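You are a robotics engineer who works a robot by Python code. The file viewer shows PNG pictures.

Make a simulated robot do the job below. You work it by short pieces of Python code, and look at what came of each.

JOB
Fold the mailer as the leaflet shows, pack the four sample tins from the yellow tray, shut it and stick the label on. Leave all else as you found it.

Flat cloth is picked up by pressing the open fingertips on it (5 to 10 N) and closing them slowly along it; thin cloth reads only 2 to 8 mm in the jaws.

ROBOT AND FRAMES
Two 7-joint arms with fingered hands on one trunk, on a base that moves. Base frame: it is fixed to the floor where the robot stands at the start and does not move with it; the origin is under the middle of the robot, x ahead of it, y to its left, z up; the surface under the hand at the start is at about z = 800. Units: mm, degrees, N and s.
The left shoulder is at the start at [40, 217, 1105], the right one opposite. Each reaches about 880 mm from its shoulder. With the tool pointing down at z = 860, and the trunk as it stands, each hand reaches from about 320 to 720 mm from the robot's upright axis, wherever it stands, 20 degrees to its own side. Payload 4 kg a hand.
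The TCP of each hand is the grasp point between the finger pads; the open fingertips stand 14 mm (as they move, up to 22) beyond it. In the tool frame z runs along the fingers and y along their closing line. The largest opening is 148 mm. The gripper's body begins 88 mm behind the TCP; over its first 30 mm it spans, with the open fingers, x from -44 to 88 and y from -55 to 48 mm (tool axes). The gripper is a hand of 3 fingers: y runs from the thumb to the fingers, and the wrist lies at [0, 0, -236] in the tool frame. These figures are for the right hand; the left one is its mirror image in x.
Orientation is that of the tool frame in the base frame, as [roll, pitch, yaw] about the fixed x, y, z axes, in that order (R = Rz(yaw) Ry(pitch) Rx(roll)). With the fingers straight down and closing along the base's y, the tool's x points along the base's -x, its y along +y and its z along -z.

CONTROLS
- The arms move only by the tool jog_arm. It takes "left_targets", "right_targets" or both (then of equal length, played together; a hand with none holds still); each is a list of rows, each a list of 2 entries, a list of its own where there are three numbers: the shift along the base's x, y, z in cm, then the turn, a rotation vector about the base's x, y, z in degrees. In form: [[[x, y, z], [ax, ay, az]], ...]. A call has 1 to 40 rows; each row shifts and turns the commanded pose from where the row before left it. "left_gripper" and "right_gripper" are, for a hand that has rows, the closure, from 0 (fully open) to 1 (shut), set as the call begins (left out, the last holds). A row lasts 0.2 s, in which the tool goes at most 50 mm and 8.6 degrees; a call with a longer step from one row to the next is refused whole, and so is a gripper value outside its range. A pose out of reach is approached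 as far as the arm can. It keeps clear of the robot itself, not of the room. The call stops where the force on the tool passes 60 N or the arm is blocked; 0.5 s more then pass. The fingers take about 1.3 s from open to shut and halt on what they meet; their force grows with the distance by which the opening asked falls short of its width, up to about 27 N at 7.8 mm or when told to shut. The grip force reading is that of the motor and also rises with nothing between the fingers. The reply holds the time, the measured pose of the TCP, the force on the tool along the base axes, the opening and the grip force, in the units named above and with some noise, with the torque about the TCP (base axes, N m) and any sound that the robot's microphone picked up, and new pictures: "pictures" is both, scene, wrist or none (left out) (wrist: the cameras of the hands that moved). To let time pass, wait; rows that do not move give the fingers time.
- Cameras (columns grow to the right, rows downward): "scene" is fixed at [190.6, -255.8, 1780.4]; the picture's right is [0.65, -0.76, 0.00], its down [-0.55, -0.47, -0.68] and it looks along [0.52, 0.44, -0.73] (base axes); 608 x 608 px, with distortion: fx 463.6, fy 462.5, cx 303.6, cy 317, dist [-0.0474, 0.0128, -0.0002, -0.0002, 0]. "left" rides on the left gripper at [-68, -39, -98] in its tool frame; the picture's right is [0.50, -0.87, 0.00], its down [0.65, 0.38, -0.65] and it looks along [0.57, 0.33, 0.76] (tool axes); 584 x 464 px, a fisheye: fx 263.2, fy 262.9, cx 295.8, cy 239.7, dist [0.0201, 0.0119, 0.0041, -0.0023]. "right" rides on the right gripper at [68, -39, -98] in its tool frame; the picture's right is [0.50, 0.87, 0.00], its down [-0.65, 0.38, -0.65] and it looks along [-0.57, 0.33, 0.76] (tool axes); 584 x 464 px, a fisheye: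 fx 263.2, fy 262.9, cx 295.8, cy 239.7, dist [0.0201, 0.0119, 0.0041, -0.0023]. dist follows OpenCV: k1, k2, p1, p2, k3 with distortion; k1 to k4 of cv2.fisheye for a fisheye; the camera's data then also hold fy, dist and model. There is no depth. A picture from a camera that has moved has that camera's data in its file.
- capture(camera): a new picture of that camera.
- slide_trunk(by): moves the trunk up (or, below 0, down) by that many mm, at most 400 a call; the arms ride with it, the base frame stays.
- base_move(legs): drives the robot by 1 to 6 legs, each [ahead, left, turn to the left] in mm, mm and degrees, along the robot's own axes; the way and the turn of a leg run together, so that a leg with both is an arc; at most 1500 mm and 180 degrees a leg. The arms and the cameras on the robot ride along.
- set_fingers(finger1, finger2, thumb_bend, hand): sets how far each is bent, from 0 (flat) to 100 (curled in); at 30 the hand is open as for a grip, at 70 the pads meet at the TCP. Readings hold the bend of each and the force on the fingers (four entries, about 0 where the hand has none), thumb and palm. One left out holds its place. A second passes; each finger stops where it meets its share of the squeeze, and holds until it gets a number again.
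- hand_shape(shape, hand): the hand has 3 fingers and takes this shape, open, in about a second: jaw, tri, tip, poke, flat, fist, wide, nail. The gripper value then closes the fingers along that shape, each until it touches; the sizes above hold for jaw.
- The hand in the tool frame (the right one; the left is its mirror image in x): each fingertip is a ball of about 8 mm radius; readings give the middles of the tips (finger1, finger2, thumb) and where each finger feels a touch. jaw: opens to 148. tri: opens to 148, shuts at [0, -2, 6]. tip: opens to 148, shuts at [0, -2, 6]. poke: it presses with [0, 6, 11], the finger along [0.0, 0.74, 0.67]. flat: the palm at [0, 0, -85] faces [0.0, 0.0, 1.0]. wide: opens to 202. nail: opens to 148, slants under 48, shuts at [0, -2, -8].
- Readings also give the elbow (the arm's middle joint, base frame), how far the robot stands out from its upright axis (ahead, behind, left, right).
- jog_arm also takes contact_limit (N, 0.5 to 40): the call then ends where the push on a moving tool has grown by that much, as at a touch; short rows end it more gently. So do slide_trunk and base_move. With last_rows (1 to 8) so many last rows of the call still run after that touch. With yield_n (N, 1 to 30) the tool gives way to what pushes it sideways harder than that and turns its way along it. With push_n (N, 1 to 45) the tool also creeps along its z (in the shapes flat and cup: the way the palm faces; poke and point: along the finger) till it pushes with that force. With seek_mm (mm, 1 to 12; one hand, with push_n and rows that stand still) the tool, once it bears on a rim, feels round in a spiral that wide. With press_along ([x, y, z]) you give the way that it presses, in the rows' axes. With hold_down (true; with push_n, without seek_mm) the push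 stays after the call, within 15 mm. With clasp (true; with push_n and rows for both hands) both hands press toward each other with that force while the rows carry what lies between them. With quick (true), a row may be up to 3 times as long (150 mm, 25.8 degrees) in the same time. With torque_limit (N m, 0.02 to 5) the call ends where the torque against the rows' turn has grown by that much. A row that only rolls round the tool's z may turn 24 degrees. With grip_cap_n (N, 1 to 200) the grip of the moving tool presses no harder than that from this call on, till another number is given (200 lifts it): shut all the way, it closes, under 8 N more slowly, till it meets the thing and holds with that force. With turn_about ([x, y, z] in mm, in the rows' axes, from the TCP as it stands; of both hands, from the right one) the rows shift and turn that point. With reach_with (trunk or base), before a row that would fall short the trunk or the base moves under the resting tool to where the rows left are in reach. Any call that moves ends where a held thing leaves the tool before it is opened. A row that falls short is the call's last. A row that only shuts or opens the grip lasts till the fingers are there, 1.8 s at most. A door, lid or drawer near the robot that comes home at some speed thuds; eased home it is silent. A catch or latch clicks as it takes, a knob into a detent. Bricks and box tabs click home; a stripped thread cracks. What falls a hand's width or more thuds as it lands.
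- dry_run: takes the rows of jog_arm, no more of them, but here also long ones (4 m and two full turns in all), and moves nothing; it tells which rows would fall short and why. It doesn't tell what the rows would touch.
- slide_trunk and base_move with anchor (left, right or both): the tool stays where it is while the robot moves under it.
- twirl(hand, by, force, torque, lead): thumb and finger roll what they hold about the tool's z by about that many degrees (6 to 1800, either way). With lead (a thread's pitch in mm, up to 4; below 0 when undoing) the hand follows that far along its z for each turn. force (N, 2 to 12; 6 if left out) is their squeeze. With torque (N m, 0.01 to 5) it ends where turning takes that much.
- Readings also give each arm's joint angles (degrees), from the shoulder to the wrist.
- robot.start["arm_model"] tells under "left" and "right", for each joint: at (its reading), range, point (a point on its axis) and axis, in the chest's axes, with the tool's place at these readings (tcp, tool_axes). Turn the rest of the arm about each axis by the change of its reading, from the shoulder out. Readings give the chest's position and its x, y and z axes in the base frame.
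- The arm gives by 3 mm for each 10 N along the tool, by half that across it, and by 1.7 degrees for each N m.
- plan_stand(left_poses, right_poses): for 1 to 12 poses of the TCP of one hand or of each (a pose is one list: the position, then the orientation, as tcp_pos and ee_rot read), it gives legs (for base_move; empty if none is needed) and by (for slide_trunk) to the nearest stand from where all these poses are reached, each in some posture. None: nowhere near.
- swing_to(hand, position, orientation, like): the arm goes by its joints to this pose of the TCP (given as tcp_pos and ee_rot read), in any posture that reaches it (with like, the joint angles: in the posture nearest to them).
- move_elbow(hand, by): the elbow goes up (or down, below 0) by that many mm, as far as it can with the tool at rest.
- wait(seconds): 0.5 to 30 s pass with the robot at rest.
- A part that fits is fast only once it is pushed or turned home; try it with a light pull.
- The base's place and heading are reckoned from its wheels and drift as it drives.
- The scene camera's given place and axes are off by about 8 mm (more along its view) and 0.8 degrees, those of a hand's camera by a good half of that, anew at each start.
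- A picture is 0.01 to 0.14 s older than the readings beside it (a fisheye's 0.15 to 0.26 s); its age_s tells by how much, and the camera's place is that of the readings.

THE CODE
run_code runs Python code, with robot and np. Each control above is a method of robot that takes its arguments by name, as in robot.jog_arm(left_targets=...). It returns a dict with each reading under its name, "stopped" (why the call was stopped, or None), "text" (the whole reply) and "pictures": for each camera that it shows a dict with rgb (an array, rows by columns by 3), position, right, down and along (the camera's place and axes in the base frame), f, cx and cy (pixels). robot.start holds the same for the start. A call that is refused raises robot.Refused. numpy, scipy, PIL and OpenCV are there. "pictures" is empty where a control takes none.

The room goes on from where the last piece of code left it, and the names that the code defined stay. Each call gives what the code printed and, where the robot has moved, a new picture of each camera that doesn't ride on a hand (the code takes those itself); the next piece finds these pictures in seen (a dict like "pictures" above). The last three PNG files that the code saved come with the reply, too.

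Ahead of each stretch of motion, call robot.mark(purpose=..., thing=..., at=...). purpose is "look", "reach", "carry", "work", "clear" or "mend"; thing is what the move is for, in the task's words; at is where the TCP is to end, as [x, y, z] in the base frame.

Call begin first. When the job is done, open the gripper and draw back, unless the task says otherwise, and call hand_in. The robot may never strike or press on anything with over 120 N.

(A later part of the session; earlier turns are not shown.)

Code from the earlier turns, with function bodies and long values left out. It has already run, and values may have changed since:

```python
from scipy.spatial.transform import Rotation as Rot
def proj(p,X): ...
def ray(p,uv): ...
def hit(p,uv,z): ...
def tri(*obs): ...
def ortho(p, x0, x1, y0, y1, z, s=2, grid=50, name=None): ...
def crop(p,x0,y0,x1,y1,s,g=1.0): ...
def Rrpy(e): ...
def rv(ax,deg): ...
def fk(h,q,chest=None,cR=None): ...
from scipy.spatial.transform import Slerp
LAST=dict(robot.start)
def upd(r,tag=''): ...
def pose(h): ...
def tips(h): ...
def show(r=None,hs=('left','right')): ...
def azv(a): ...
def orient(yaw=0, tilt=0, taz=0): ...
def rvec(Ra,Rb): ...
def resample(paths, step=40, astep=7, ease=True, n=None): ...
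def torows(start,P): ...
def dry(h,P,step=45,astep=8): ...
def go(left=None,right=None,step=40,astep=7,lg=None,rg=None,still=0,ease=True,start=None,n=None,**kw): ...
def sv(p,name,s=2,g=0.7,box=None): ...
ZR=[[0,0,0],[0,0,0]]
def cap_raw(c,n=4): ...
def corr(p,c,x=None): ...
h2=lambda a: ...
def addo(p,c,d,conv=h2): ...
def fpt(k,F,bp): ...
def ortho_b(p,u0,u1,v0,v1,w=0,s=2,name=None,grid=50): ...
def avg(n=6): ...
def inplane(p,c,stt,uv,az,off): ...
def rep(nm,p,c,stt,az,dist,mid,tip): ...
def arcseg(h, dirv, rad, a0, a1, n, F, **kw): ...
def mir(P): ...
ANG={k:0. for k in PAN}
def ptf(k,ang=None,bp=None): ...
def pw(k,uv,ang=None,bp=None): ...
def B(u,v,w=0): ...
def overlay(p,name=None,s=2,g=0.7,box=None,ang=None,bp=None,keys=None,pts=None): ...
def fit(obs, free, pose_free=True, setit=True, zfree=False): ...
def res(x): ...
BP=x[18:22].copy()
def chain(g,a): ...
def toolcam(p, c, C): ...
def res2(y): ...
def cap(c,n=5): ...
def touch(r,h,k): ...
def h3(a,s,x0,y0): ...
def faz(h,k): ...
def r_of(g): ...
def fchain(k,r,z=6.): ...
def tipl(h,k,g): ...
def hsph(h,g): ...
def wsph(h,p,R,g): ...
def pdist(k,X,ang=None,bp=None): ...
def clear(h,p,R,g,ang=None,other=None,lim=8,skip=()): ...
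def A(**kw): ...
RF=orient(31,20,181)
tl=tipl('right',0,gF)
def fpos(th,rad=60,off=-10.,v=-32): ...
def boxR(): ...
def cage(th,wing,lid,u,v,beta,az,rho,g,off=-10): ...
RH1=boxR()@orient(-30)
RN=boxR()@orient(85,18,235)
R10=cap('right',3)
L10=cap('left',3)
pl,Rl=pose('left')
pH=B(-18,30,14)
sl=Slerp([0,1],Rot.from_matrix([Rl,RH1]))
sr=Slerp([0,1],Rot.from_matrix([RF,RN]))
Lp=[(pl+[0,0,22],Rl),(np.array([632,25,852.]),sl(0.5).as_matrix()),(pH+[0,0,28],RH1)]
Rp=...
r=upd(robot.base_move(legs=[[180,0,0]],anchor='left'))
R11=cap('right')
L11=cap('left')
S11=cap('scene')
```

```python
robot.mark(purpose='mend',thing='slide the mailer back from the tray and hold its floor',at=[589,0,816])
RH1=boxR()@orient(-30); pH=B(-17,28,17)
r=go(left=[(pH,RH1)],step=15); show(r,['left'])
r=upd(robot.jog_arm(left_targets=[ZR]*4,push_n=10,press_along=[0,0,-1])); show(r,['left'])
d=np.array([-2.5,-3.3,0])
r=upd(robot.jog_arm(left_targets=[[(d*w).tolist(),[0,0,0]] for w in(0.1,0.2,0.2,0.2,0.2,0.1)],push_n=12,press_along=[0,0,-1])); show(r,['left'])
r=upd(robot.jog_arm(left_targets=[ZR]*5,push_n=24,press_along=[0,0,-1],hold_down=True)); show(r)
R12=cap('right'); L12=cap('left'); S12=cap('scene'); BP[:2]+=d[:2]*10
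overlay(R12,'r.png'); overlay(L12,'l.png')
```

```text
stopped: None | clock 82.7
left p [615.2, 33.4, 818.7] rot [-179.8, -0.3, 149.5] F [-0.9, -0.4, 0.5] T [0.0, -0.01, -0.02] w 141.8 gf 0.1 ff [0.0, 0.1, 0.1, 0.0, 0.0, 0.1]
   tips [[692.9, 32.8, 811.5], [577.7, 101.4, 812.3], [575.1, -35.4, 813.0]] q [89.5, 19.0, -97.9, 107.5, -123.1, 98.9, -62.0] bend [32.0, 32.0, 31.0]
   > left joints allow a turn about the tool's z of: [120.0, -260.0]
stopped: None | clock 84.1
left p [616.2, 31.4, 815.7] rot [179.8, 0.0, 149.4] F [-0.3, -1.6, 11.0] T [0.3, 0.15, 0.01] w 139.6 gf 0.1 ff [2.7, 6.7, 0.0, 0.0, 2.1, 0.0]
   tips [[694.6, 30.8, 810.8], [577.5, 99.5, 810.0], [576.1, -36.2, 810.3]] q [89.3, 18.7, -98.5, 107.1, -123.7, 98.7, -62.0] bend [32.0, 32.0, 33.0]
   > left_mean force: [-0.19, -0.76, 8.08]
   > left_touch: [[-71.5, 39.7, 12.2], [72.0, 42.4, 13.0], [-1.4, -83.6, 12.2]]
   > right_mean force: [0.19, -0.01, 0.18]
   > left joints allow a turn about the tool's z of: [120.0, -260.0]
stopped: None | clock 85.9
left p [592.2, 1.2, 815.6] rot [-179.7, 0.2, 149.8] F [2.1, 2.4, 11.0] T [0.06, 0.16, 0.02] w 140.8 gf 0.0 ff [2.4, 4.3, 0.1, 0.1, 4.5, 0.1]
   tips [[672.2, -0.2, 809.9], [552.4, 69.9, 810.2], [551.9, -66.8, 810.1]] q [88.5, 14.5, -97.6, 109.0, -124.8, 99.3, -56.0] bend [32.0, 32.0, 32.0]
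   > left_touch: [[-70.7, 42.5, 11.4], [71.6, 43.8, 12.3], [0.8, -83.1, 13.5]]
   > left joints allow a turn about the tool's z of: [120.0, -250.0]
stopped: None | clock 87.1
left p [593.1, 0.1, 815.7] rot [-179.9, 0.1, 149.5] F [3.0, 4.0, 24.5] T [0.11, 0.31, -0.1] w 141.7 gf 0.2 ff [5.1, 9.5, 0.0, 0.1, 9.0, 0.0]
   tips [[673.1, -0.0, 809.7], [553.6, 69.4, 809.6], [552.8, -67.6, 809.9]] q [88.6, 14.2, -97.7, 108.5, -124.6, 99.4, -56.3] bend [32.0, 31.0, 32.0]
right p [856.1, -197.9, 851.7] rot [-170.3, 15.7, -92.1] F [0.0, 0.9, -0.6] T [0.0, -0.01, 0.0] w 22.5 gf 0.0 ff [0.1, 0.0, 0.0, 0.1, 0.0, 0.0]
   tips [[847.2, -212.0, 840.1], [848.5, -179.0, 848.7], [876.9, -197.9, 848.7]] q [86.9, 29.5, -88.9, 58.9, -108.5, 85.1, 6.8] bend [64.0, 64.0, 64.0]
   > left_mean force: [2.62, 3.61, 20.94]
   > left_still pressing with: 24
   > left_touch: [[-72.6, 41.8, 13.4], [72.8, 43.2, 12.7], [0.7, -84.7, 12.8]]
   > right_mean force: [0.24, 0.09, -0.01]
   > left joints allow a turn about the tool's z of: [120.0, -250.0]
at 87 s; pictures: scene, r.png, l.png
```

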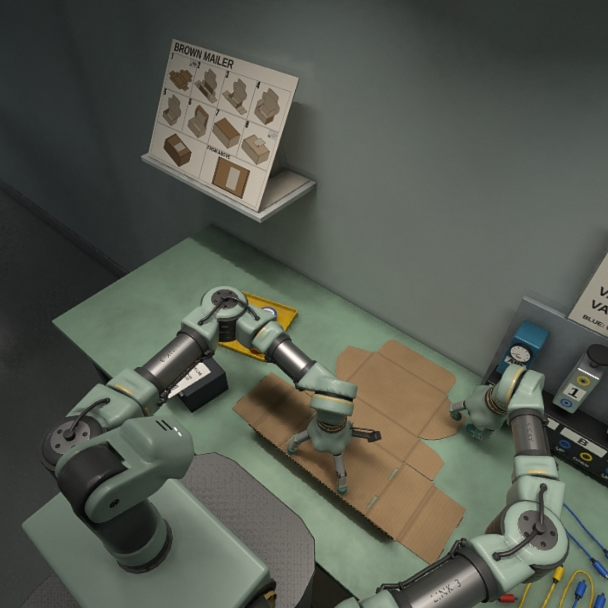

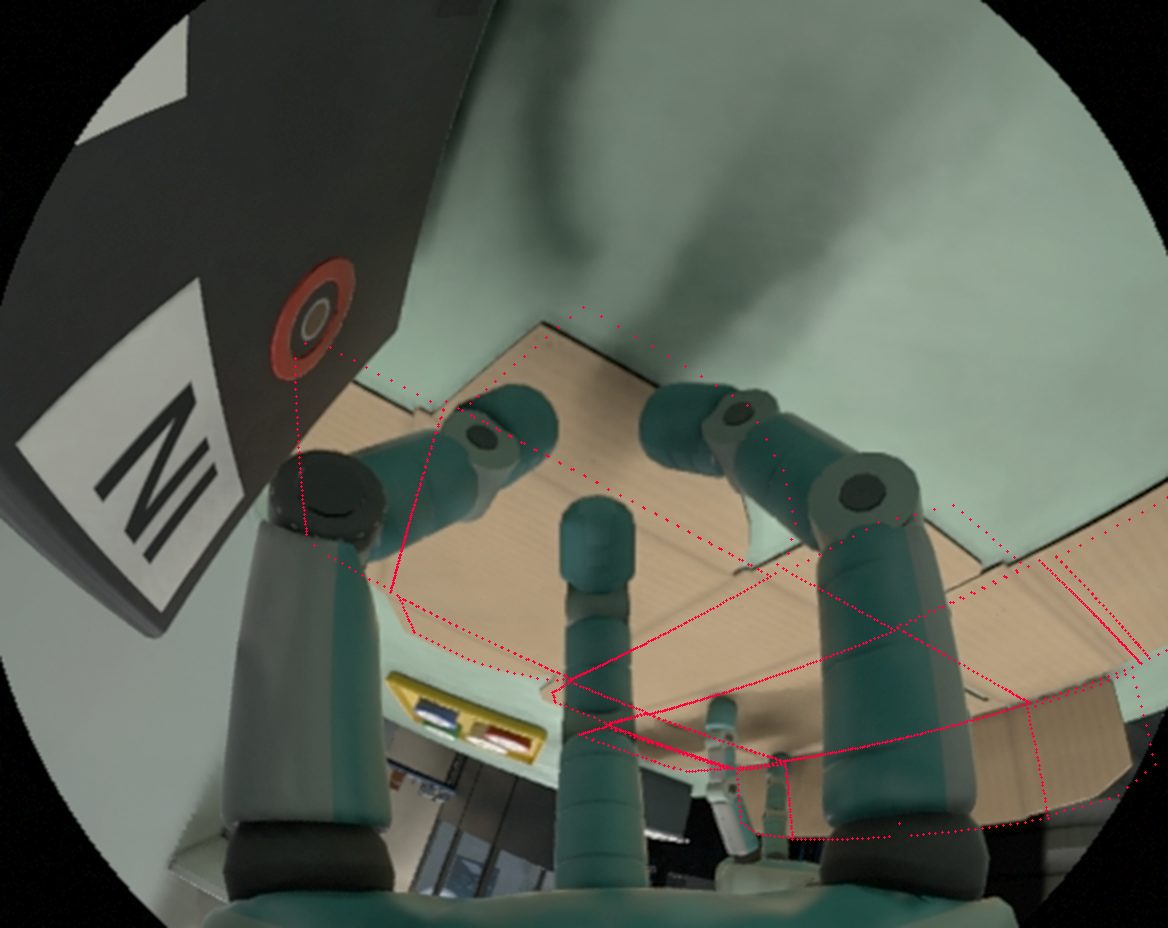

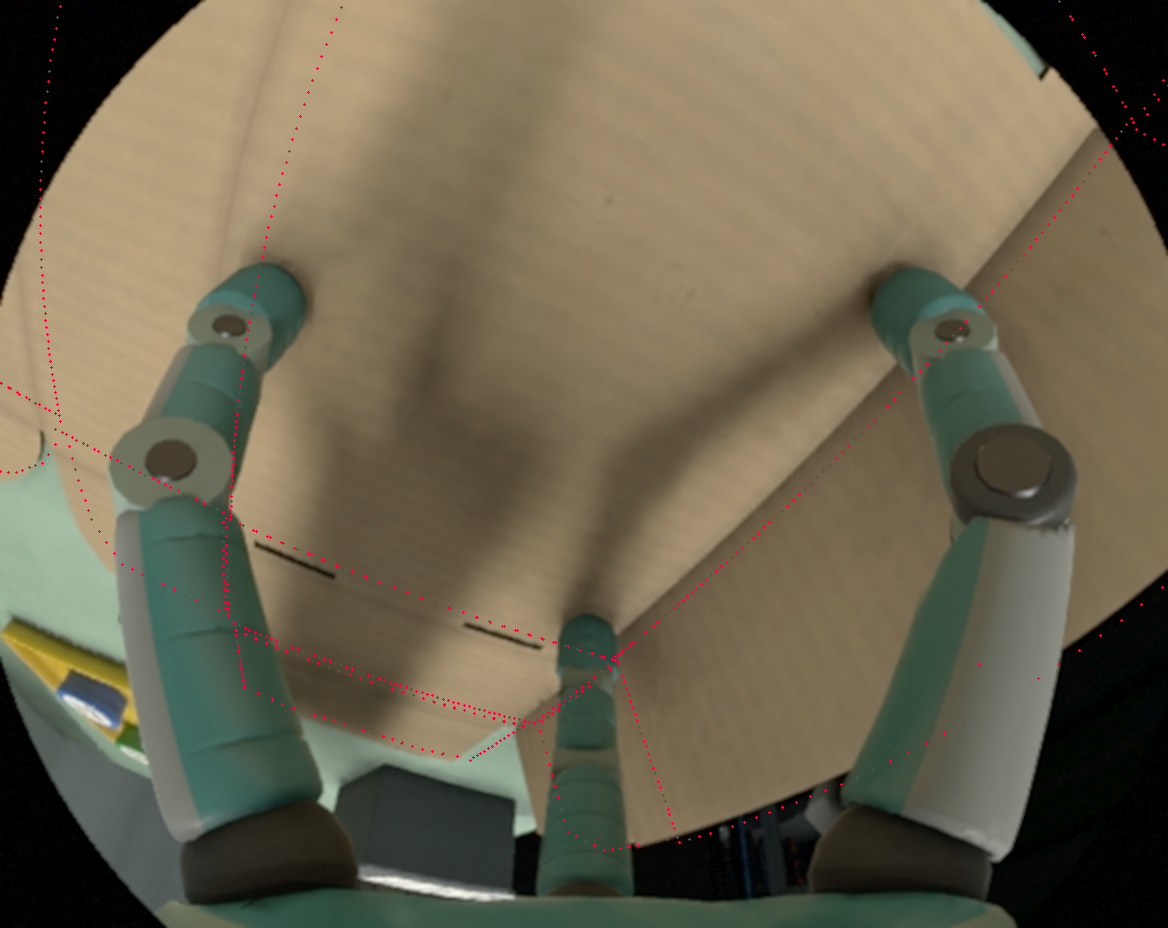

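```python
fit([(L12,'base',(-56,-114.2),h2((1046,72))),(L12,'base',(40.4,114.2),h2((295,560))),(L12,'base',(-40.4,114.2),h2((503,636))),(L12,'base',(153.2,112.1),h2((42,432))),
     (R12,'wingR',(272,-175),h2((543,325))),(R12,'base',(153.2,-112.1),h2((735,574))),(R12,'outR',(77,-196.5),h2((1005,565))),(R12,'earFR',(-133.5,-190),h2((1131,765))),(R12,'earFR',(-82,-190),h2((1113,678)))],[])
RN=boxR()@orient(84,18,234); tl=np.array(LAST['right_fingertips'][0]); print(tl)
t0=B(222,-175-14,0); t0[2]=811
robot.mark(purpose='reach',thing="edge of the lid's right flap",at=(t0-RN@tl).round().tolist())
r=go(right=[(t0+[3,0,12]-RN@tl,RN),(t0-RN@tl,RN)],step=15); show(r,['right'])
r=upd(robot.jog_arm(right_targets=[ZR]*5,push_n=4,press_along=[0,0,-1])); show(r,['right']); touch(r,'right',0)
R13=cap('right'); overlay(R13,'r.png')
```

```text
BP [616.09 -17.98  -0.25 802.  ] {} res [3.5 1.1 0.7 1.  2.6 1.1 0.7 0.8 1. ]
[17.   9.5  5.7]
stopped: None | clock 88.6
right p [845.1, -195.5, 820.0] rot [-170.7, 15.4, -94.8] F [0.2, 0.8, -0.3] T [0.0, 0.0, -0.05] w 22.5 gf 0.1 ff [0.0, 0.1, 0.0, 0.1, 0.0, 0.1]
   tips [[835.5, -209.2, 808.6], [838.3, -176.3, 817.0], [865.9, -196.5, 816.8]] q [84.0, 30.5, -88.9, 62.7, -110.5, 81.8, 13.4] bend [64.0, 64.0, 64.0]
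   > left_still pressing with: 24
   > left_touch: [[-71.6, 41.9, 13.3], [72.1, 43.0, 12.8], [0.6, -84.2, 12.7]]
   > right joints allow a turn about the tool's z of: [180.0, -180.0]
stopped: None | clock 90.2
right p [845.5, -195.3, 818.4] rot [-170.6, 15.3, -94.8] F [0.5, -0.3, 3.8] T [-0.03, 0.02, 0.01] w 23.5 gf 0.0 ff [3.6, 0.0, 0.1, 0.0, 0.0, 0.1]
   tips [[835.8, -208.4, 808.8], [838.8, -176.1, 815.3], [866.3, -196.3, 815.2]] q [83.8, 30.3, -88.9, 62.5, -110.5, 81.6, 13.4] bend [65.0, 64.0, 64.0]
   > left_mean force: [1.8, 4.09, 22.71]
   > left_still pressing with: 24
   > left_touch: [[-72.4, 42.6, 12.5], [74.2, 40.9, 11.8], [0.7, -83.1, 11.6]]
   > right_mean force: [-0.4, -0.5, 2.75]
   > right_touch: [[13.7, 9.7, 13.9], -, -]
   > right joints allow a turn about the tool's z of: [180.0, -180.0]
touch [ 837.46 -203.83  800.03] off [ 1.69  4.56 -8.79]
at 90 s; pictures: scene, r.png
```

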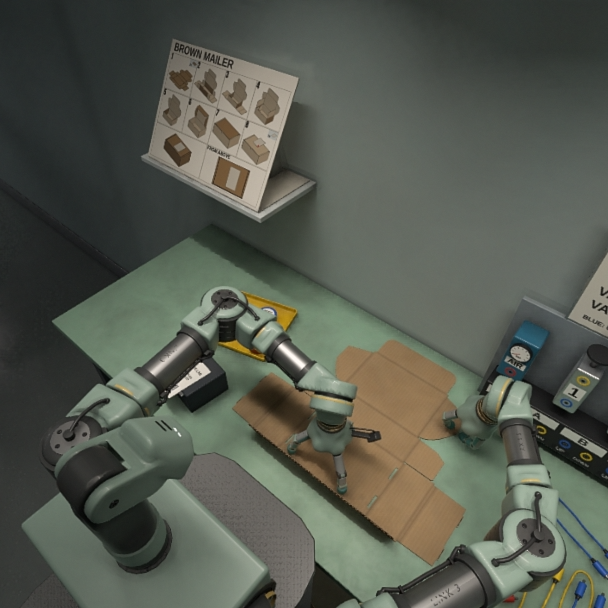

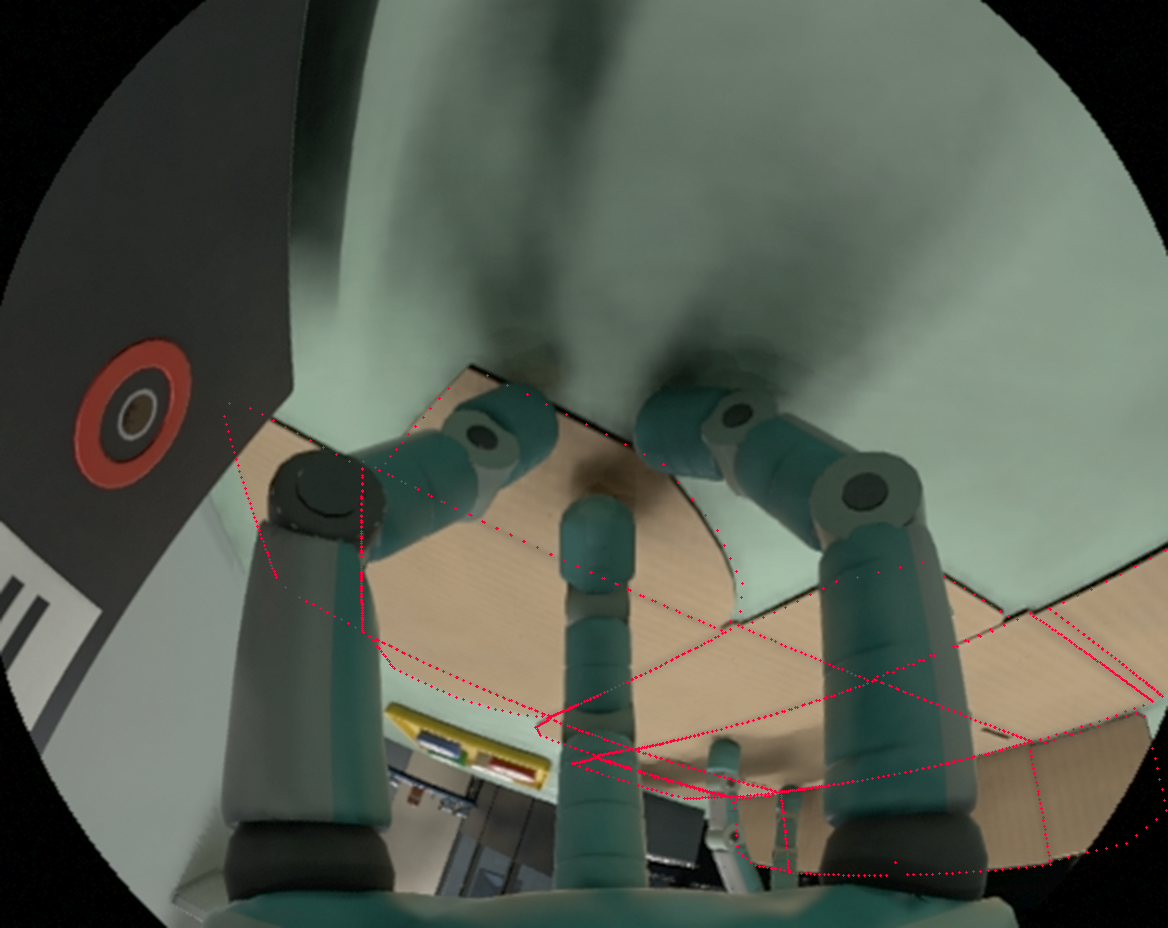

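```python
robot.mark(purpose='work',thing="lift the lid's right flap to get under the lid",at=[848,-160,868])
r=upd(robot.jog_arm(right_targets=[[[0.1,0.27,0],[0,0,0]]]*3+[[[0,0.16,0],[0,0,0]]]*3+[ZR],push_n=4,press_along=[0,0,-1]))
show(r); touch(r,'right',0)
if -9<LAST['right_force'][1]<-4.5:
    prev=-2
    for a1,n in((12,4),(30,4),(48,4),(62,3)):
        r=arcseg('right',azv(89.7),65.5,prev,a1,n,6); prev=a1
        show(r,['right']); touch(r,'right',0)
        if LAST['right_finger forces'][0]<1.5: break
R13=cap('right',3); overlay(R13,'r.png')
```

```text
stopped: None | clock 92.2
left p [593.0, 0.3, 815.9] rot [-179.9, 0.1, 149.7] F [2.6, 4.0, 25.3] T [0.21, 0.13, -0.03] w 141.6 gf 0.1 ff [7.1, 10.4, 0.0, 0.0, 7.9, 0.0]
   tips [[671.9, -0.5, 809.9], [553.9, 69.5, 809.5], [553.9, -66.8, 810.0]] q [88.6, 14.3, -97.7, 108.5, -124.6, 99.4, -56.2] bend [32.0, 32.0, 32.0]
right p [848.7, -183.6, 820.5] rot [-170.7, 15.2, -94.9] F [-0.2, -2.5, 3.2] T [-0.11, 0.03, 0.0] w 23.3 gf 0.2 ff [4.9, 0.0, 0.0, 0.1, 0.0, 0.0]
   tips [[838.4, -199.1, 807.8], [842.0, -164.4, 817.4], [869.5, -184.6, 817.3]] q [84.1, 28.8, -89.1, 61.7, -110.8, 81.8, 14.2] bend [63.0, 64.0, 64.0]
   > left_still pressing with: 24
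   > left_touch: [[-72.3, 42.0, 13.4], [73.0, 41.8, 12.6], [-0.4, -82.8, 12.8]]
   > right_touch: [[15.5, 13.4, 14.7], -, -]
   > right joints allow a turn about the tool's z of: [180.0, -180.0]
touch [ 836.99 -193.22  800.35] off [-1.42  5.9  -7.48]
at 92 s; pictures: scene, r.png
```

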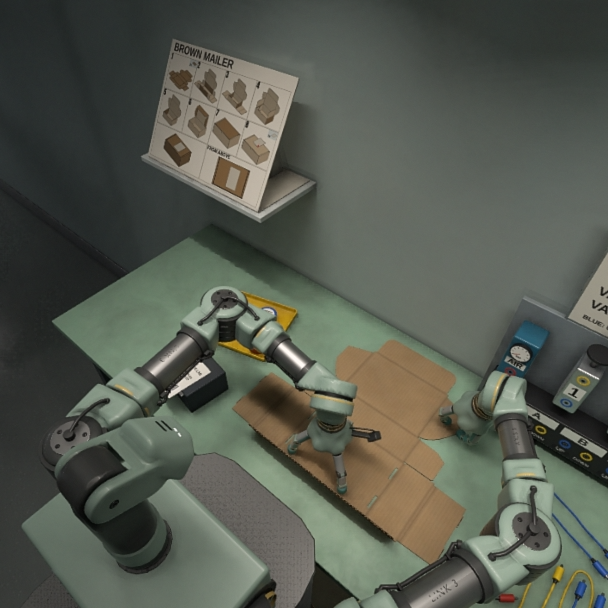

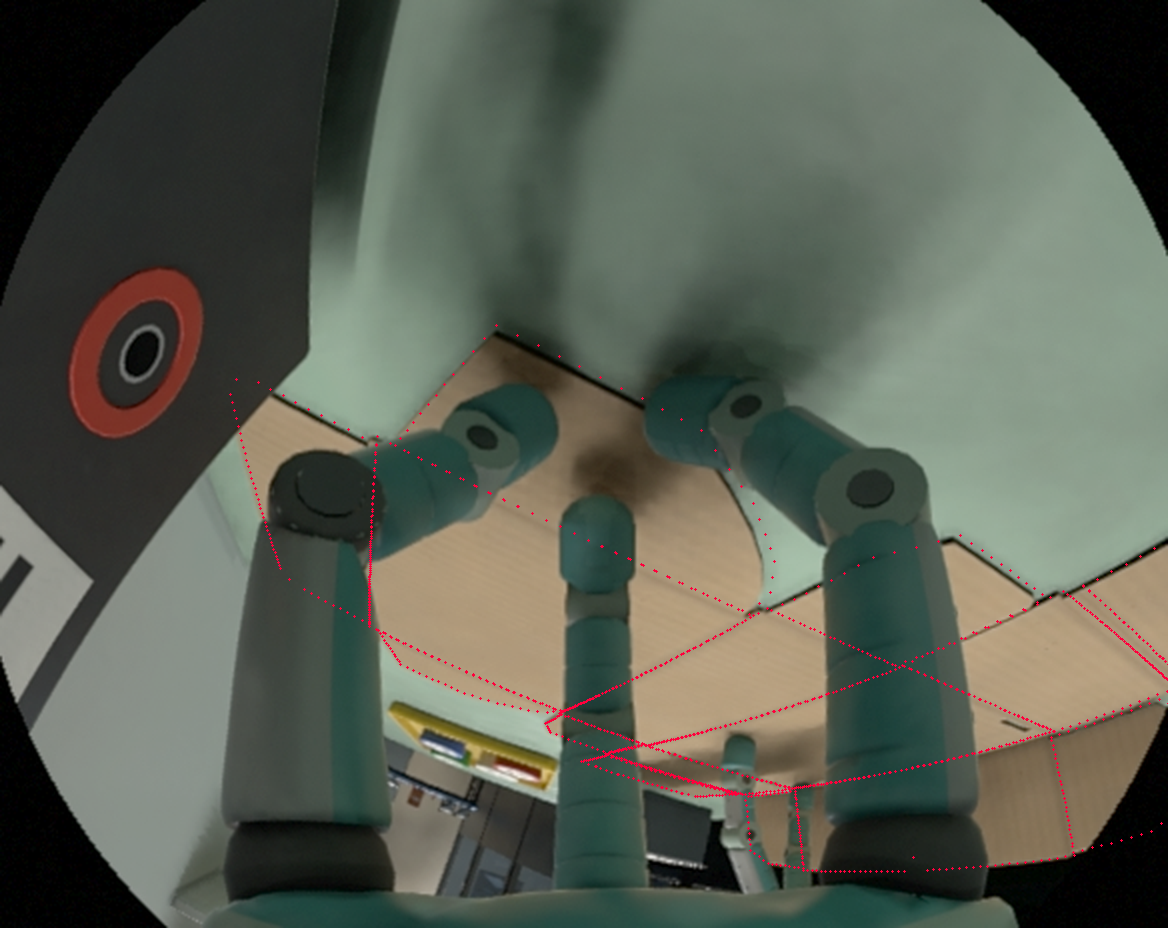

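```python
r=upd(robot.jog_arm(right_targets=[[[0,0.18,0],[0,0,0]]]*2+[ZR],push_n=4,press_along=[0,0,-1]))
show(r,['right']); touch(r,'right',0)
if -11<LAST['right_force'][1]<-4:
    prev=-2
    for a1,n in((12,4),(30,4),(48,4),(62,3)):
        r=arcseg('right',azv(89.7),65.5,prev,a1,n,6); prev=a1
        show(r,['right']); touch(r,'right',0)
        if LAST['right_finger forces'][0]<1.5: break
R13=cap('right',3); overlay(R13,'r.png')
```

```text
stopped: None | clock 93.4
right p [849.5, -181.5, 820.4] rot [-170.6, 14.9, -94.7] F [-0.8, -6.8, 6.2] T [-0.2, 0.08, 0.08] w 23.9 gf 0.0 ff [10.1, 0.1, 0.0, 0.1, 0.0, 0.0]
   tips [[840.0, -197.2, 807.2], [842.7, -162.3, 817.2], [870.3, -182.5, 817.2]] q [84.3, 28.5, -89.2, 61.5, -111.0, 82.0, 14.4] bend [62.0, 64.0, 64.0]
   > left_still pressing with: 24
   > left_touch: [[-72.5, 41.8, 13.0], [72.7, 42.4, 12.6], [-0.6, -84.2, 13.2]]
   > right_touch: [[16.8, 12.0, 15.0], -, -]
   > right joints allow a turn about the tool's z of: [180.0, -180.0]
touch [ 839.17 -192.62  799.89] off [-0.8   4.61 -7.28]
stopped: None | clock 94.8
right p [848.6, -180.0, 833.3] rot [-170.6, 15.0, -94.7] F [1.8, -5.3, -0.3] T [-0.12, -0.05, 0.08] w 23.1 gf 0.1 ff [5.9, 0.1, 0.1, 0.0, 0.1, 0.1]
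   tips [[838.7, -194.8, 821.9], [841.8, -160.8, 830.1], [869.4, -181.0, 830.1]] q [85.6, 28.6, -89.3, 62.2, -110.9, 83.1, 14.5] bend [63.0, 64.0, 64.0]
   > left_still pressing with: 24
   > left_touch: [[-72.8, 41.5, 13.5], [72.5, 40.4, 12.0], [0.4, -83.2, 12.4]]
   > right_touch: [[15.3, 13.1, 15.2], -, -]
   > right joints allow a turn about the tool's z of: [180.0, -180.0]
touch [ 837.35 -189.45  812.79] off [-1.34  5.36 -9.08]
stopped: None | clock 96.2
right p [848.6, -168.0, 853.5] rot [-170.8, 15.2, -94.7] F [-0.2, 0.3, 0.9] T [-0.01, 0.02, 0.0] w 23.1 gf 0.1 ff [0.0, 0.0, 0.0, 0.1, 0.0, 0.0]
   tips [[838.9, -180.1, 843.4], [841.8, -148.8, 850.4], [869.4, -168.9, 850.3]] q [87.4, 27.9, -89.3, 62.8, -110.6, 84.8, 15.3] bend [65.0, 64.0, 64.0]
   > left_still pressing with: 24
   > left_touch: [[-73.4, 39.6, 12.6], [71.2, 40.9, 12.5], [-1.0, -83.4, 12.0]]
   > right joints allow a turn about the tool's z of: [180.0, -190.0]
at 96 s; pictures: scene, r.png
```

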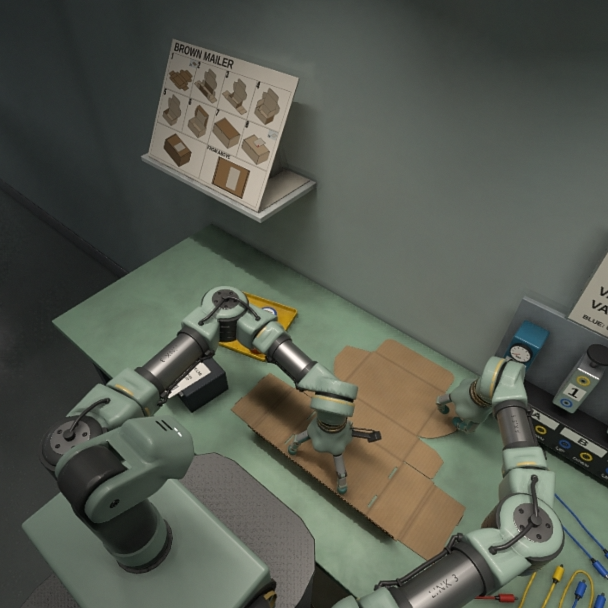

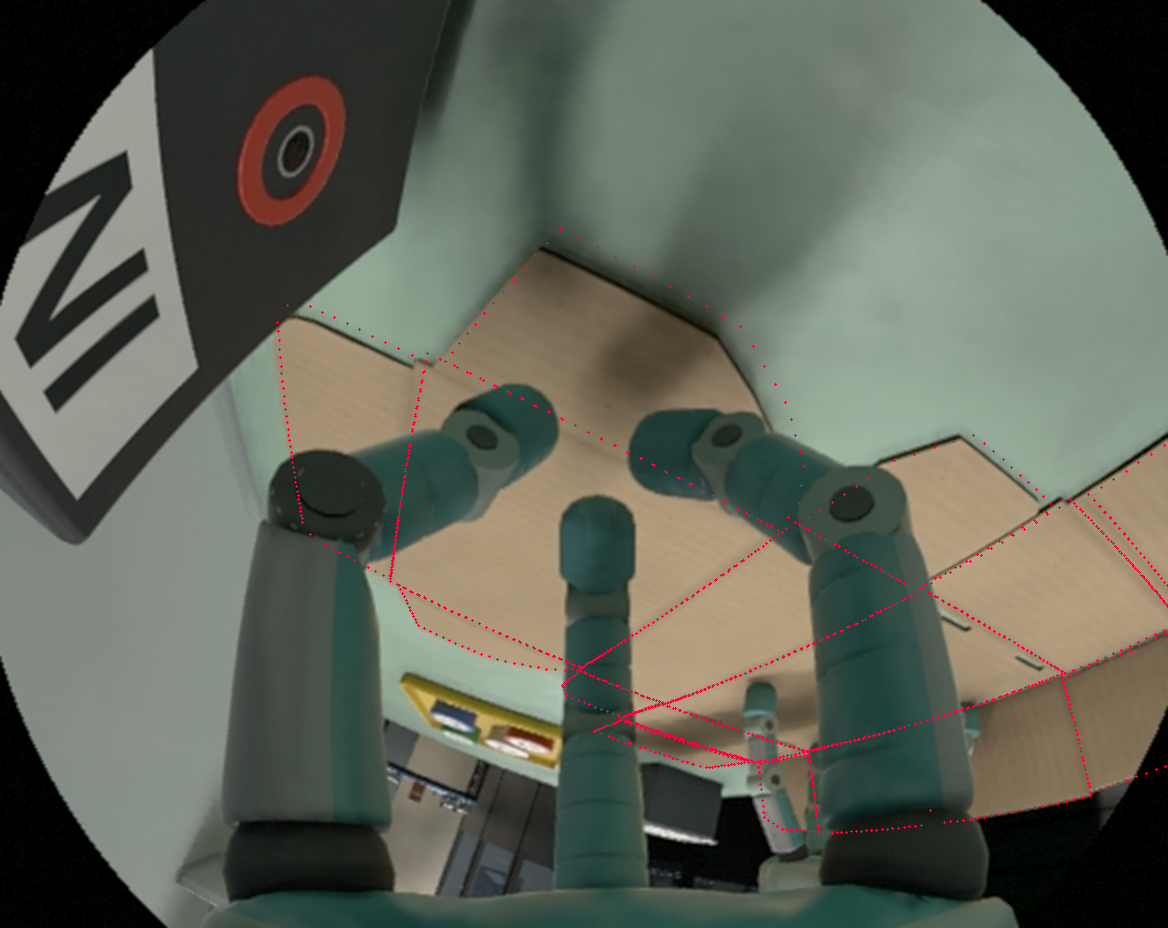

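```python
R13=cap('right',8); S13=cap('scene',6)
fit([(R13,'wingR',(272,-175),h2((539,251))),(R13,'wingR',(216,-175),h2((717,338))),(R13,'lid',(300,-109.5),h2((415,361))),(R13,'outR',(77,-196.5),h2((1062,501))),(R13,'earBR',(133.5,-190),h2((959,438))),(R13,'base',(-40.4,-114.2),h2((1029,662))),(R13,'base',(77.9,-119.6),h2((930,580)))],['wingR'])
overlay(R13,'r.png',4,0.7,(180,90,460,290)); sv(S13,'s.png',8,0.8,(380,360,500,470))
```

```text
BP [616.07 -16.84   0.8  802.  ] {'wingR': np.float64(2.7)} res [2.  1.6 2.6 1.  1.1 0.6 9.1]
at 96 s; pictures: r.png, s.png
```

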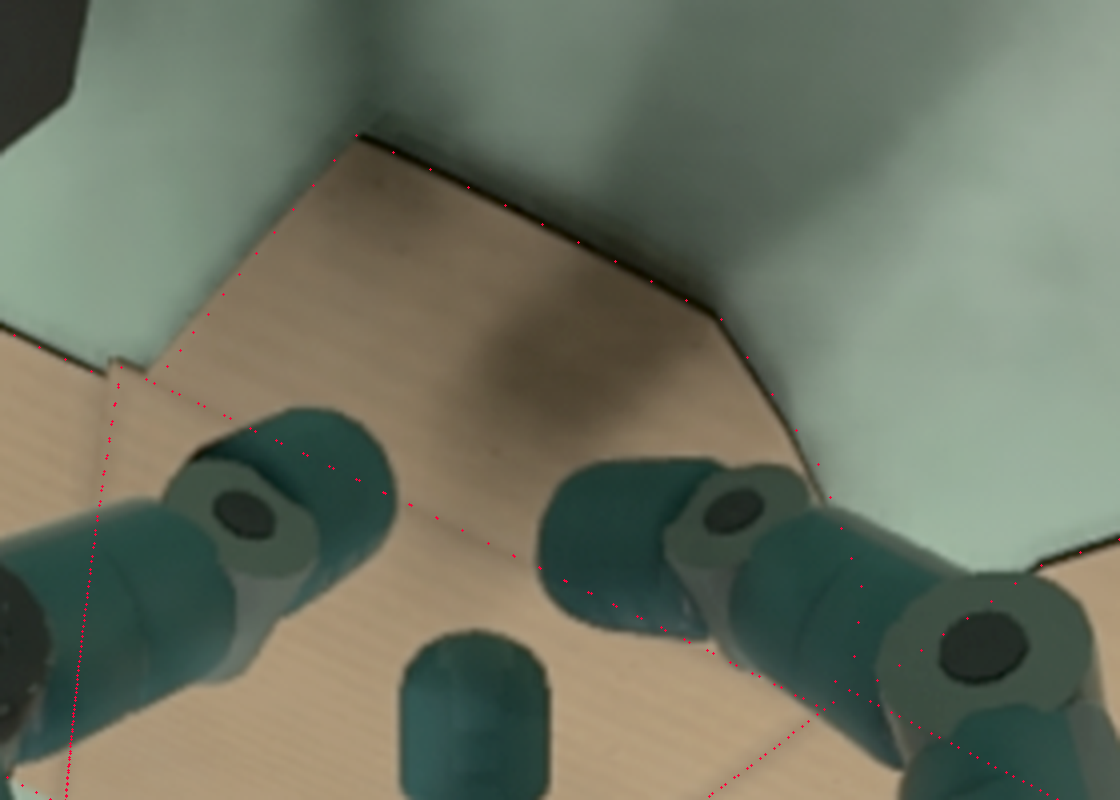

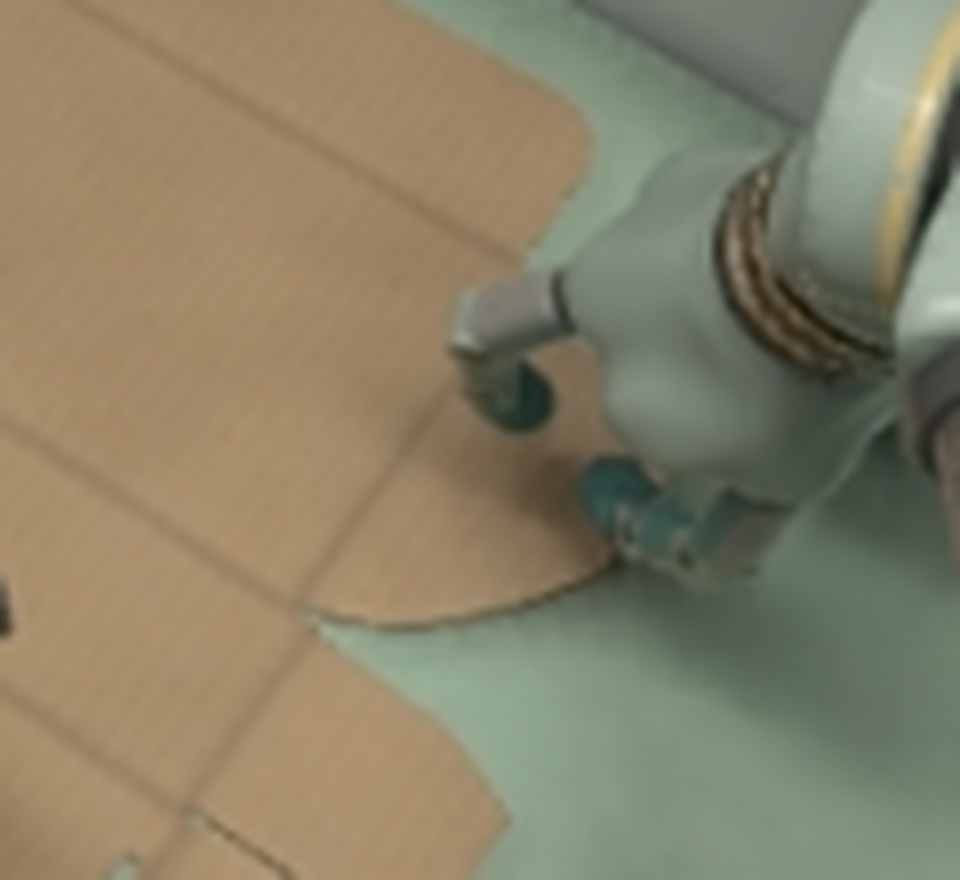

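```python
ANG['wingR']=3.2
r=upd(robot.jog_arm(left_targets=[ZR]*4,push_n=36,press_along=[0,0,-1],hold_down=True)); show(r,['left'])
RN=boxR()@orient(84,27,234); tl=tipl('right',0,0.84)
t0=B(226,-175-14,0); t0[2]=810.5
robot.mark(purpose='mend',thing="hook the edge of the lid's right flap again",at=(t0-RN@tl).round().tolist())
r=go(right=[(t0+[0,-2,18]-RN@tl,RN),(t0-RN@tl,RN)],step=15); show(r,['right'])
r=upd(robot.jog_arm(right_targets=[ZR]*3+[[[0,0.25,0],[0,0,0]]]*4+[ZR],push_n=3,press_along=[0,0,-1])); show(r,['right']); touch(r,'right',0)
print('edge',pw('wingR',(226,-175)))
R13=cap('right',3); overlay(R13,'r.png',4,0.7,(180,90,460,290))
```

```text
stopped: None | clock 97.1
left p [591.9, 0.0, 815.5] rot [179.9, 0.0, 150.4] F [-0.7, 3.6, 35.9] T [0.26, 0.24, 0.27] w 138.9 gf 0.0 ff [10.3, 14.4, 0.0, 0.1, 11.4, 0.0]
   tips [[670.7, -0.0, 809.6], [552.1, 66.0, 809.6], [553.8, -67.9, 809.0]] q [88.6, 14.1, -97.8, 108.4, -124.7, 99.5, -55.8] bend [32.0, 33.0, 32.0]
   > left_mean force: [0.7, 4.01, 31.41]
   > left_still pressing with: 36
   > left_touch: [[-72.6, 41.5, 12.4], [73.1, 42.5, 12.6], [-0.3, -84.9, 12.5]]
   > right_mean force: [-0.18, -0.02, -0.03]
   > left joints allow a turn about the tool's z of: [120.0, -250.0]
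stopped: None | clock 99.2
right p [853.1, -190.8, 826.1] rot [-165.7, 23.3, -92.5] F [0.7, -1.4, -1.2] T [-0.01, -0.01, 0.03] w 23.1 gf 0.0 ff [0.1, 0.0, 0.0, 0.1, 0.1, 0.1]
   tips [[844.3, -202.1, 811.7], [846.3, -171.4, 825.0], [874.1, -191.2, 824.7]] q [80.2, 33.9, -83.1, 65.4, -107.0, 74.5, 12.7] bend [64.0, 64.0, 64.0]
   > left_still pressing with: 36
   > left_touch: [[-72.9, 41.1, 11.7], [72.0, 41.7, 12.9], [-0.7, -84.4, 12.1]]
   > right joints allow a turn about the tool's z of: [180.0, -180.0]
stopped: None | clock 101.1
right p [853.0, -183.0, 820.3] rot [-165.7, 23.2, -92.4] F [-1.4, -3.7, 5.2] T [-0.11, 0.04, 0.03] w 23.5 gf 0.1 ff [7.3, 0.0, 0.0, 0.0, 0.0, 0.0]
   tips [[846.1, -195.1, 807.0], [846.2, -163.6, 819.2], [874.0, -183.4, 818.9]] q [79.8, 33.1, -83.2, 65.4, -107.7, 73.9, 13.9] bend [64.0, 64.0, 64.0]
   > left_still pressing with: 36
   > left_touch: [[-72.2, 43.0, 13.1], [71.8, 42.3, 12.4], [0.5, -82.3, 12.7]]
   > right_touch: [[16.5, 10.2, 10.3], -, -]
   > right joints allow a turn about the tool's z of: [180.0, -180.0]
touch [ 845.24 -192.93  802.31] off [-0.86  2.18 -4.74]
edge [ 844.49 -188.56  805.66]
at 101 s; pictures: scene, r.png
```

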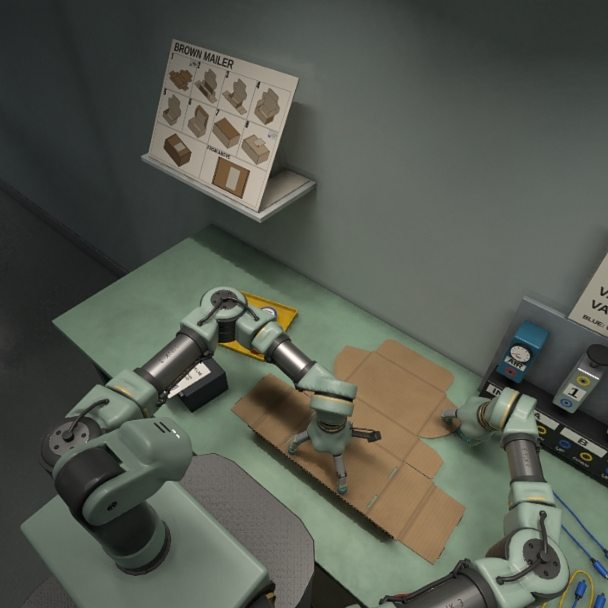

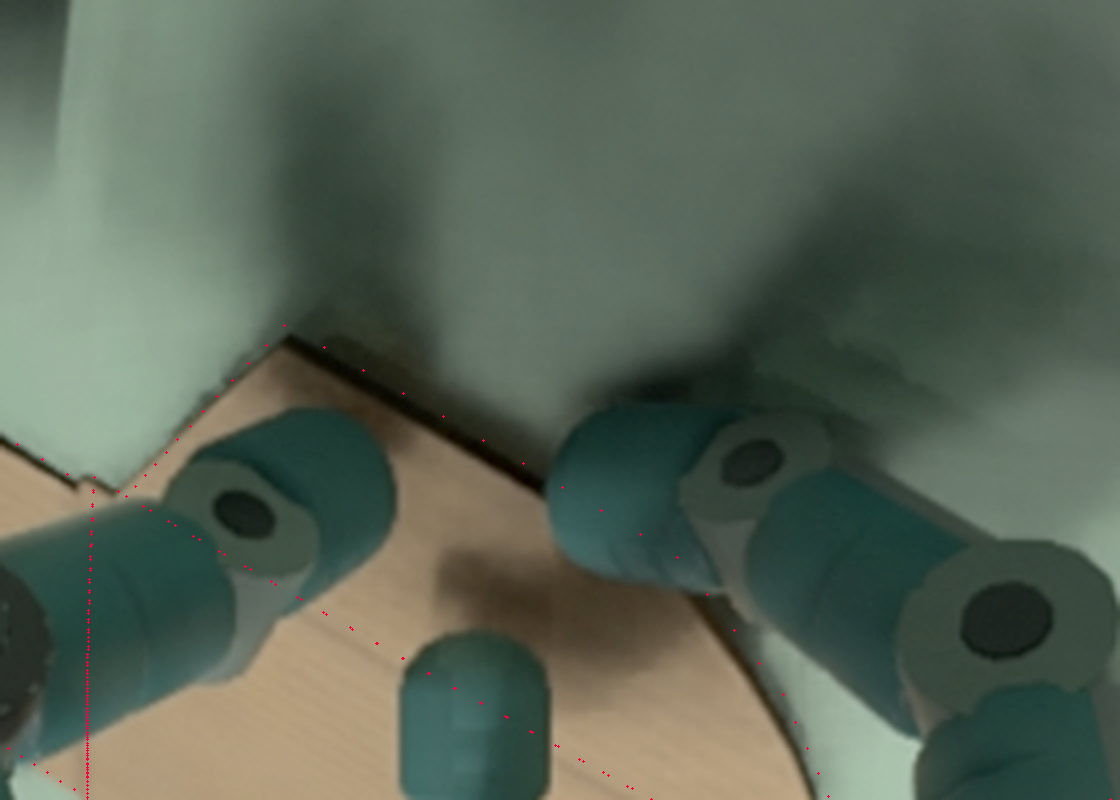

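```python
robot.mark(purpose='work',thing="lift the lid's right flap to get under the lid",at=[853,-152,872])
r=upd(robot.jog_arm(right_targets=[[[0,0.2,0.1],[0,0,0]]]))
prev=2
for a1,n in((22,4),(42,4),(58,3)):
    r=arcseg('right',azv(90.8),65.5,prev,a1,n,7); prev=a1
    show(r,['right']); touch(r,'right',0)
    if LAST['right_finger forces'][0]<1.0: break
ANG['wingR']=50
R14=cap('right',3); overlay(R14,'r.png')
```

```text
stopped: None | clock 103.2
right p [852.6, -176.1, 839.7] rot [-165.6, 22.8, -92.4] F [1.5, -6.0, 0.8] T [-0.16, -0.02, 0.06] w 23.8 gf 0.1 ff [6.6, 0.1, 0.0, 0.1, 0.0, 0.0]
   tips [[844.6, -190.4, 824.4], [845.8, -156.7, 838.4], [873.6, -176.5, 838.4]] q [81.9, 32.9, -83.6, 66.8, -108.2, 75.6, 15.4] bend [62.0, 64.0, 64.0]
   > left_still pressing with: 36
   > left_touch: [[-71.6, 42.5, 13.0], [72.8, 42.0, 12.8], [-0.7, -84.2, 13.3]]
   > right_touch: [[16.2, 12.6, 10.5], -, -]
   > right joints allow a turn about the tool's z of: [180.0, -180.0]
touch [ 842.61 -185.47  821.16] off [-2.04  4.94 -3.29]
stopped: None | clock 104.7
right p [853.5, -164.8, 863.5] rot [-165.7, 22.8, -92.5] F [-0.1, -8.2, 5.9] T [-0.2, 0.0, 0.06] w 22.6 gf 0.0 ff [14.7, 0.0, 0.0, 0.0, 0.0, 0.0]
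   tips [[845.0, -174.1, 852.4], [846.7, -145.4, 862.2], [874.5, -165.2, 862.1]] q [84.2, 32.1, -83.8, 67.8, -108.6, 77.6, 17.0] bend [66.0, 64.0, 64.0]
   > left_still pressing with: 36
   > left_touch: [[-72.7, 40.9, 12.1], [74.0, 40.6, 12.5], [0.2, -84.3, 12.7]]
   > right_touch: [[10.4, 11.7, 10.8], -, -]
   > right joints allow a turn about the tool's z of: [160.0, -190.0]
touch [ 844.65 -168.83  847.16] off [-0.39  5.26 -5.25]
stopped: None | clock 105.9
right p [852.9, -148.9, 875.3] rot [-165.7, 23.0, -92.4] F [1.3, -3.3, 4.0] T [-0.05, 0.04, 0.07] w 22.6 gf 0.1 ff [5.7, 0.0, 0.0, 0.0, 0.0, 0.1]
   tips [[843.9, -160.1, 862.8], [846.1, -129.5, 874.1], [873.9, -149.3, 873.9]] q [85.4, 30.9, -83.9, 68.1, -108.8, 78.4, 18.5] bend [65.0, 64.0, 64.0]
   > left_still pressing with: 36
   > left_touch: [[-72.0, 42.6, 13.7], [71.4, 41.5, 10.9], [0.2, -84.7, 13.4]]
   > right_touch: [[11.0, 12.5, 10.0], -, -]
   > right joints allow a turn about the tool's z of: [160.0, -190.0]
touch [ 843.05 -153.62  859.24] off [-0.84  6.43 -3.54]
at 106 s; pictures: scene, r.png
```

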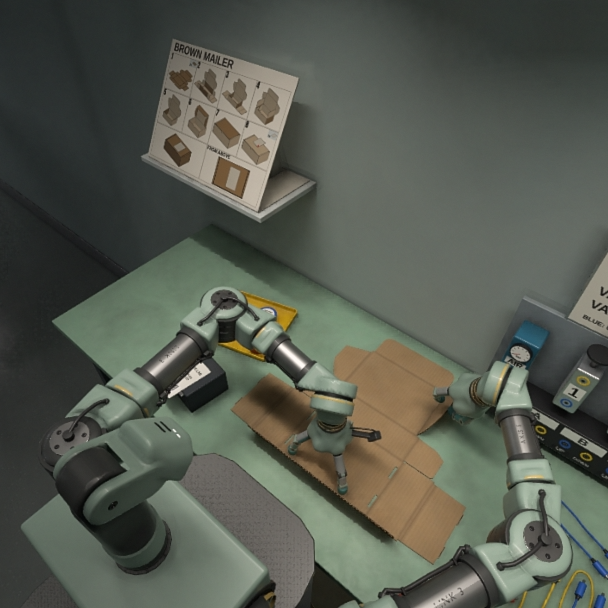

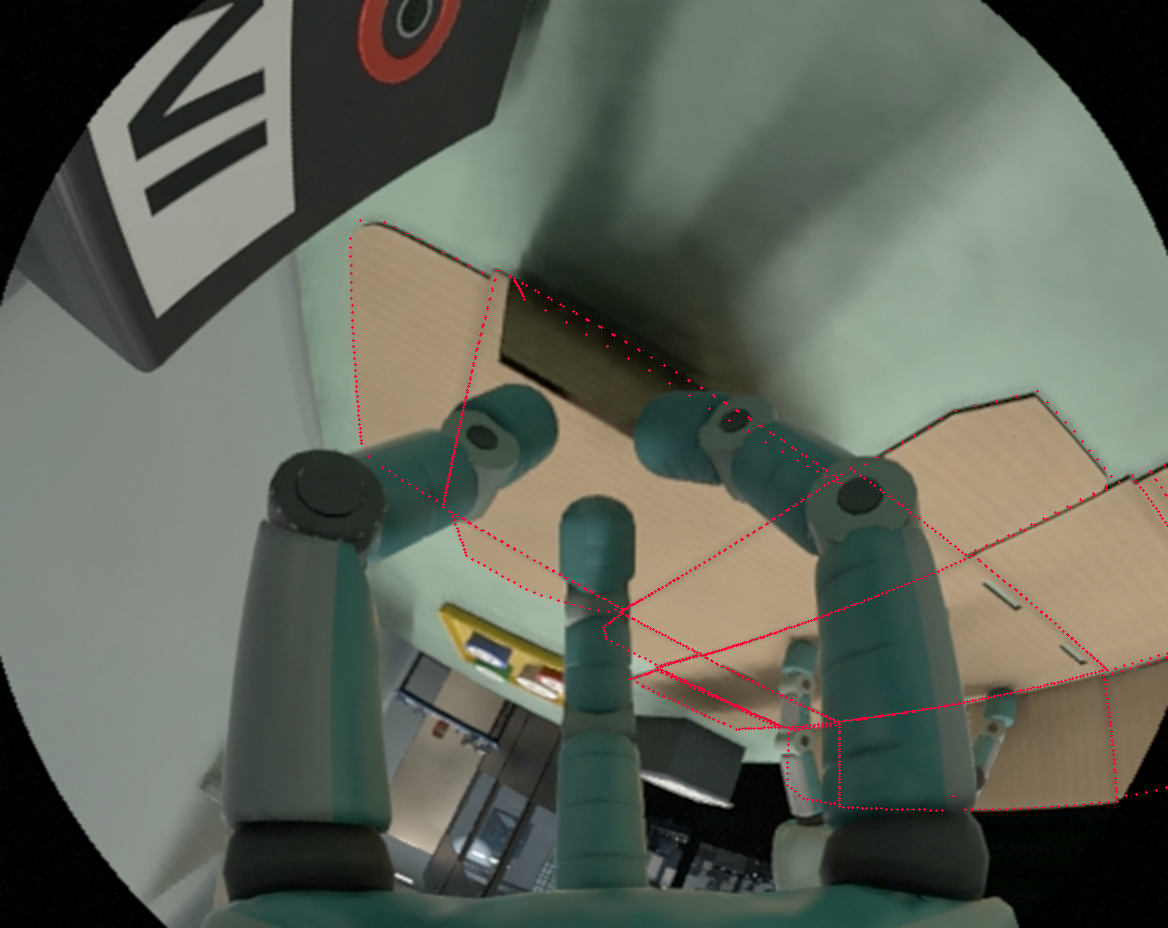

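```python
OBST={'air':([908,-900,800],[1020,-153,935]),'gauge':([930,-900,800],[1020,-160,1150]),'deck':([0,-215,0],[403,215,968]),'wall':([1012,-2000,0],[1100,2000,2000]),
      'disp':([445,305,800],[580,440,890]),'tray':([640,290,800],[890,580,818])}
_clear=clear
def clear(h,p,R,g,ang=None,other=None,lim=8,skip=()):
    out=_clear(h,p,R,g,ang,other,lim,skip); S,N=wsph(h,p,R,g)
    for k,(lo,hi) in OBST.items():
        if k in skip: continue
        d=np.linalg.norm(np.maximum(0,np.maximum(np.array(lo)-S[:,:3],S[:,:3]-np.array(hi))),axis=1)-S[:,3]; i=d.argmin()
        if d[i]<max(lim,10): out.append('%s/%s %.0f'%(k.upper(),N[i],d[i]))
    return out
def cage(th,wing,lid,u,v,w,beta,az,rho,g):
    a=A(back=th,wingR=wing,lid=lid); q=pw('lid',(u,v,w),a)
    R=boxR()@rv([0,-1,0],rho)@orient(az-150,beta,az)
    return q-R@tipl('right',0,g),R,g,a
LH=('left',)+pose('left')+(0.05,)
K0=[(0,40,0,222,-180,62,30,238,0,0.6),(0,31,0,200,-192,36,38,250,0,0.35),(0,31,0,192,-178,12,45,260,0,0.35),(0,31,0,190,-145,9,47,262,0,0.35)]
K1=[(8,42,3,190,-130,0,53,263,5,0.35),(18,40,5,190,-116,-8,62,264,14,0.35),(30,33,6,188,-102,-10,69,265,25,0.35)]
K2=[(45,31,6,186,-98,-10,73,266,40,0.5),(60,31,6,185,-98,-10,76,267,55,0.5),(72,31,6,185,-98,-10,78,268,66,0.5),(84,31,6,185,-98,-10,80,268,77,0.5)]
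for k in K0+K1+K2:
    p,R,g,a=cage(*k); print(k[0],p.round(),'wrist',(p-236*R[:,2]).round(),clear('right',p,R,g,a,LH,lim=6),clear(*LH,a,skip=['base']))
print(robot.dry_run(right_targets=torows(pose('right'),[cage(*k)[:2] for k in K0+K1+K2]))['text'])
```

```text
0 [ 856. -168.  888.] wrist [ 795. -269. 1092.] ['AIR/f2m -3'] ['front/f2T 5', 'table/f1T 2']
0 [ 832. -168.  877.] wrist [ 784. -305. 1063.] [] ['front/f2T 5', 'table/f1T 2']
0 [ 816. -157.  858.] wrist [ 790. -322. 1025.] [] ['front/f2T 5', 'table/f1T 2']
0 [ 812. -126.  856.] wrist [ 791. -297. 1017.] ['wingR/f0T 1', 'table/f0T 3'] ['front/f2T 5', 'table/f1T 2']
8 [ 805. -115.  868.] wrist [ 773. -303. 1008.] ['wingR/f0T 4'] ['front/f2T 5', 'table/f1T 2']
18 [ 793. -109.  885.] wrist [ 748. -317.  987.] ['lid/f0T 1', 'wingR/f0T 0'] ['front/f2T 5', 'table/f1T 2']
30 [ 772. -102.  903.] wrist [ 722. -322.  972.] ['lid/f0d -1', 'wingR/f0d -1'] ['front/f2T 5', 'table/f1T 2']
45 [ 748. -106.  911.] wrist [ 694. -332.  954.] ['lid/f0T -0', 'wingR/f0d 1'] ['front/f2T 5', 'table/f1T 2']
60 [ 717. -108.  920.] wrist [ 666. -338.  943.] ['lid/f0T 0', 'wingR/f0d 2', 'HAND f1d/cam 28'] ['front/f2T 5', 'table/f1T 2']
72 [ 692. -110.  924.] wrist [ 647. -342.  936.] ['lid/f0T 0', 'wingR/f0d 2', 'HAND f1T/cam 18'] ['front/f2T 5', 'table/f1T 2']
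84 [ 667. -112.  921.] wrist [ 628. -345.  923.] ['lid/f0T 0', 'wingR/f0d 2', 'HAND f1T/cam 19'] ['front/f2T 5', 'table/f1T 2']
every row is in reach
right fingertips at the last pose, as now bent (base frame): [[684.0, -108.0, 914.0], [653.0, -102.0, 905.0], [661.0, -103.0, 939.0]]
at 106 s; pictures: scene
```

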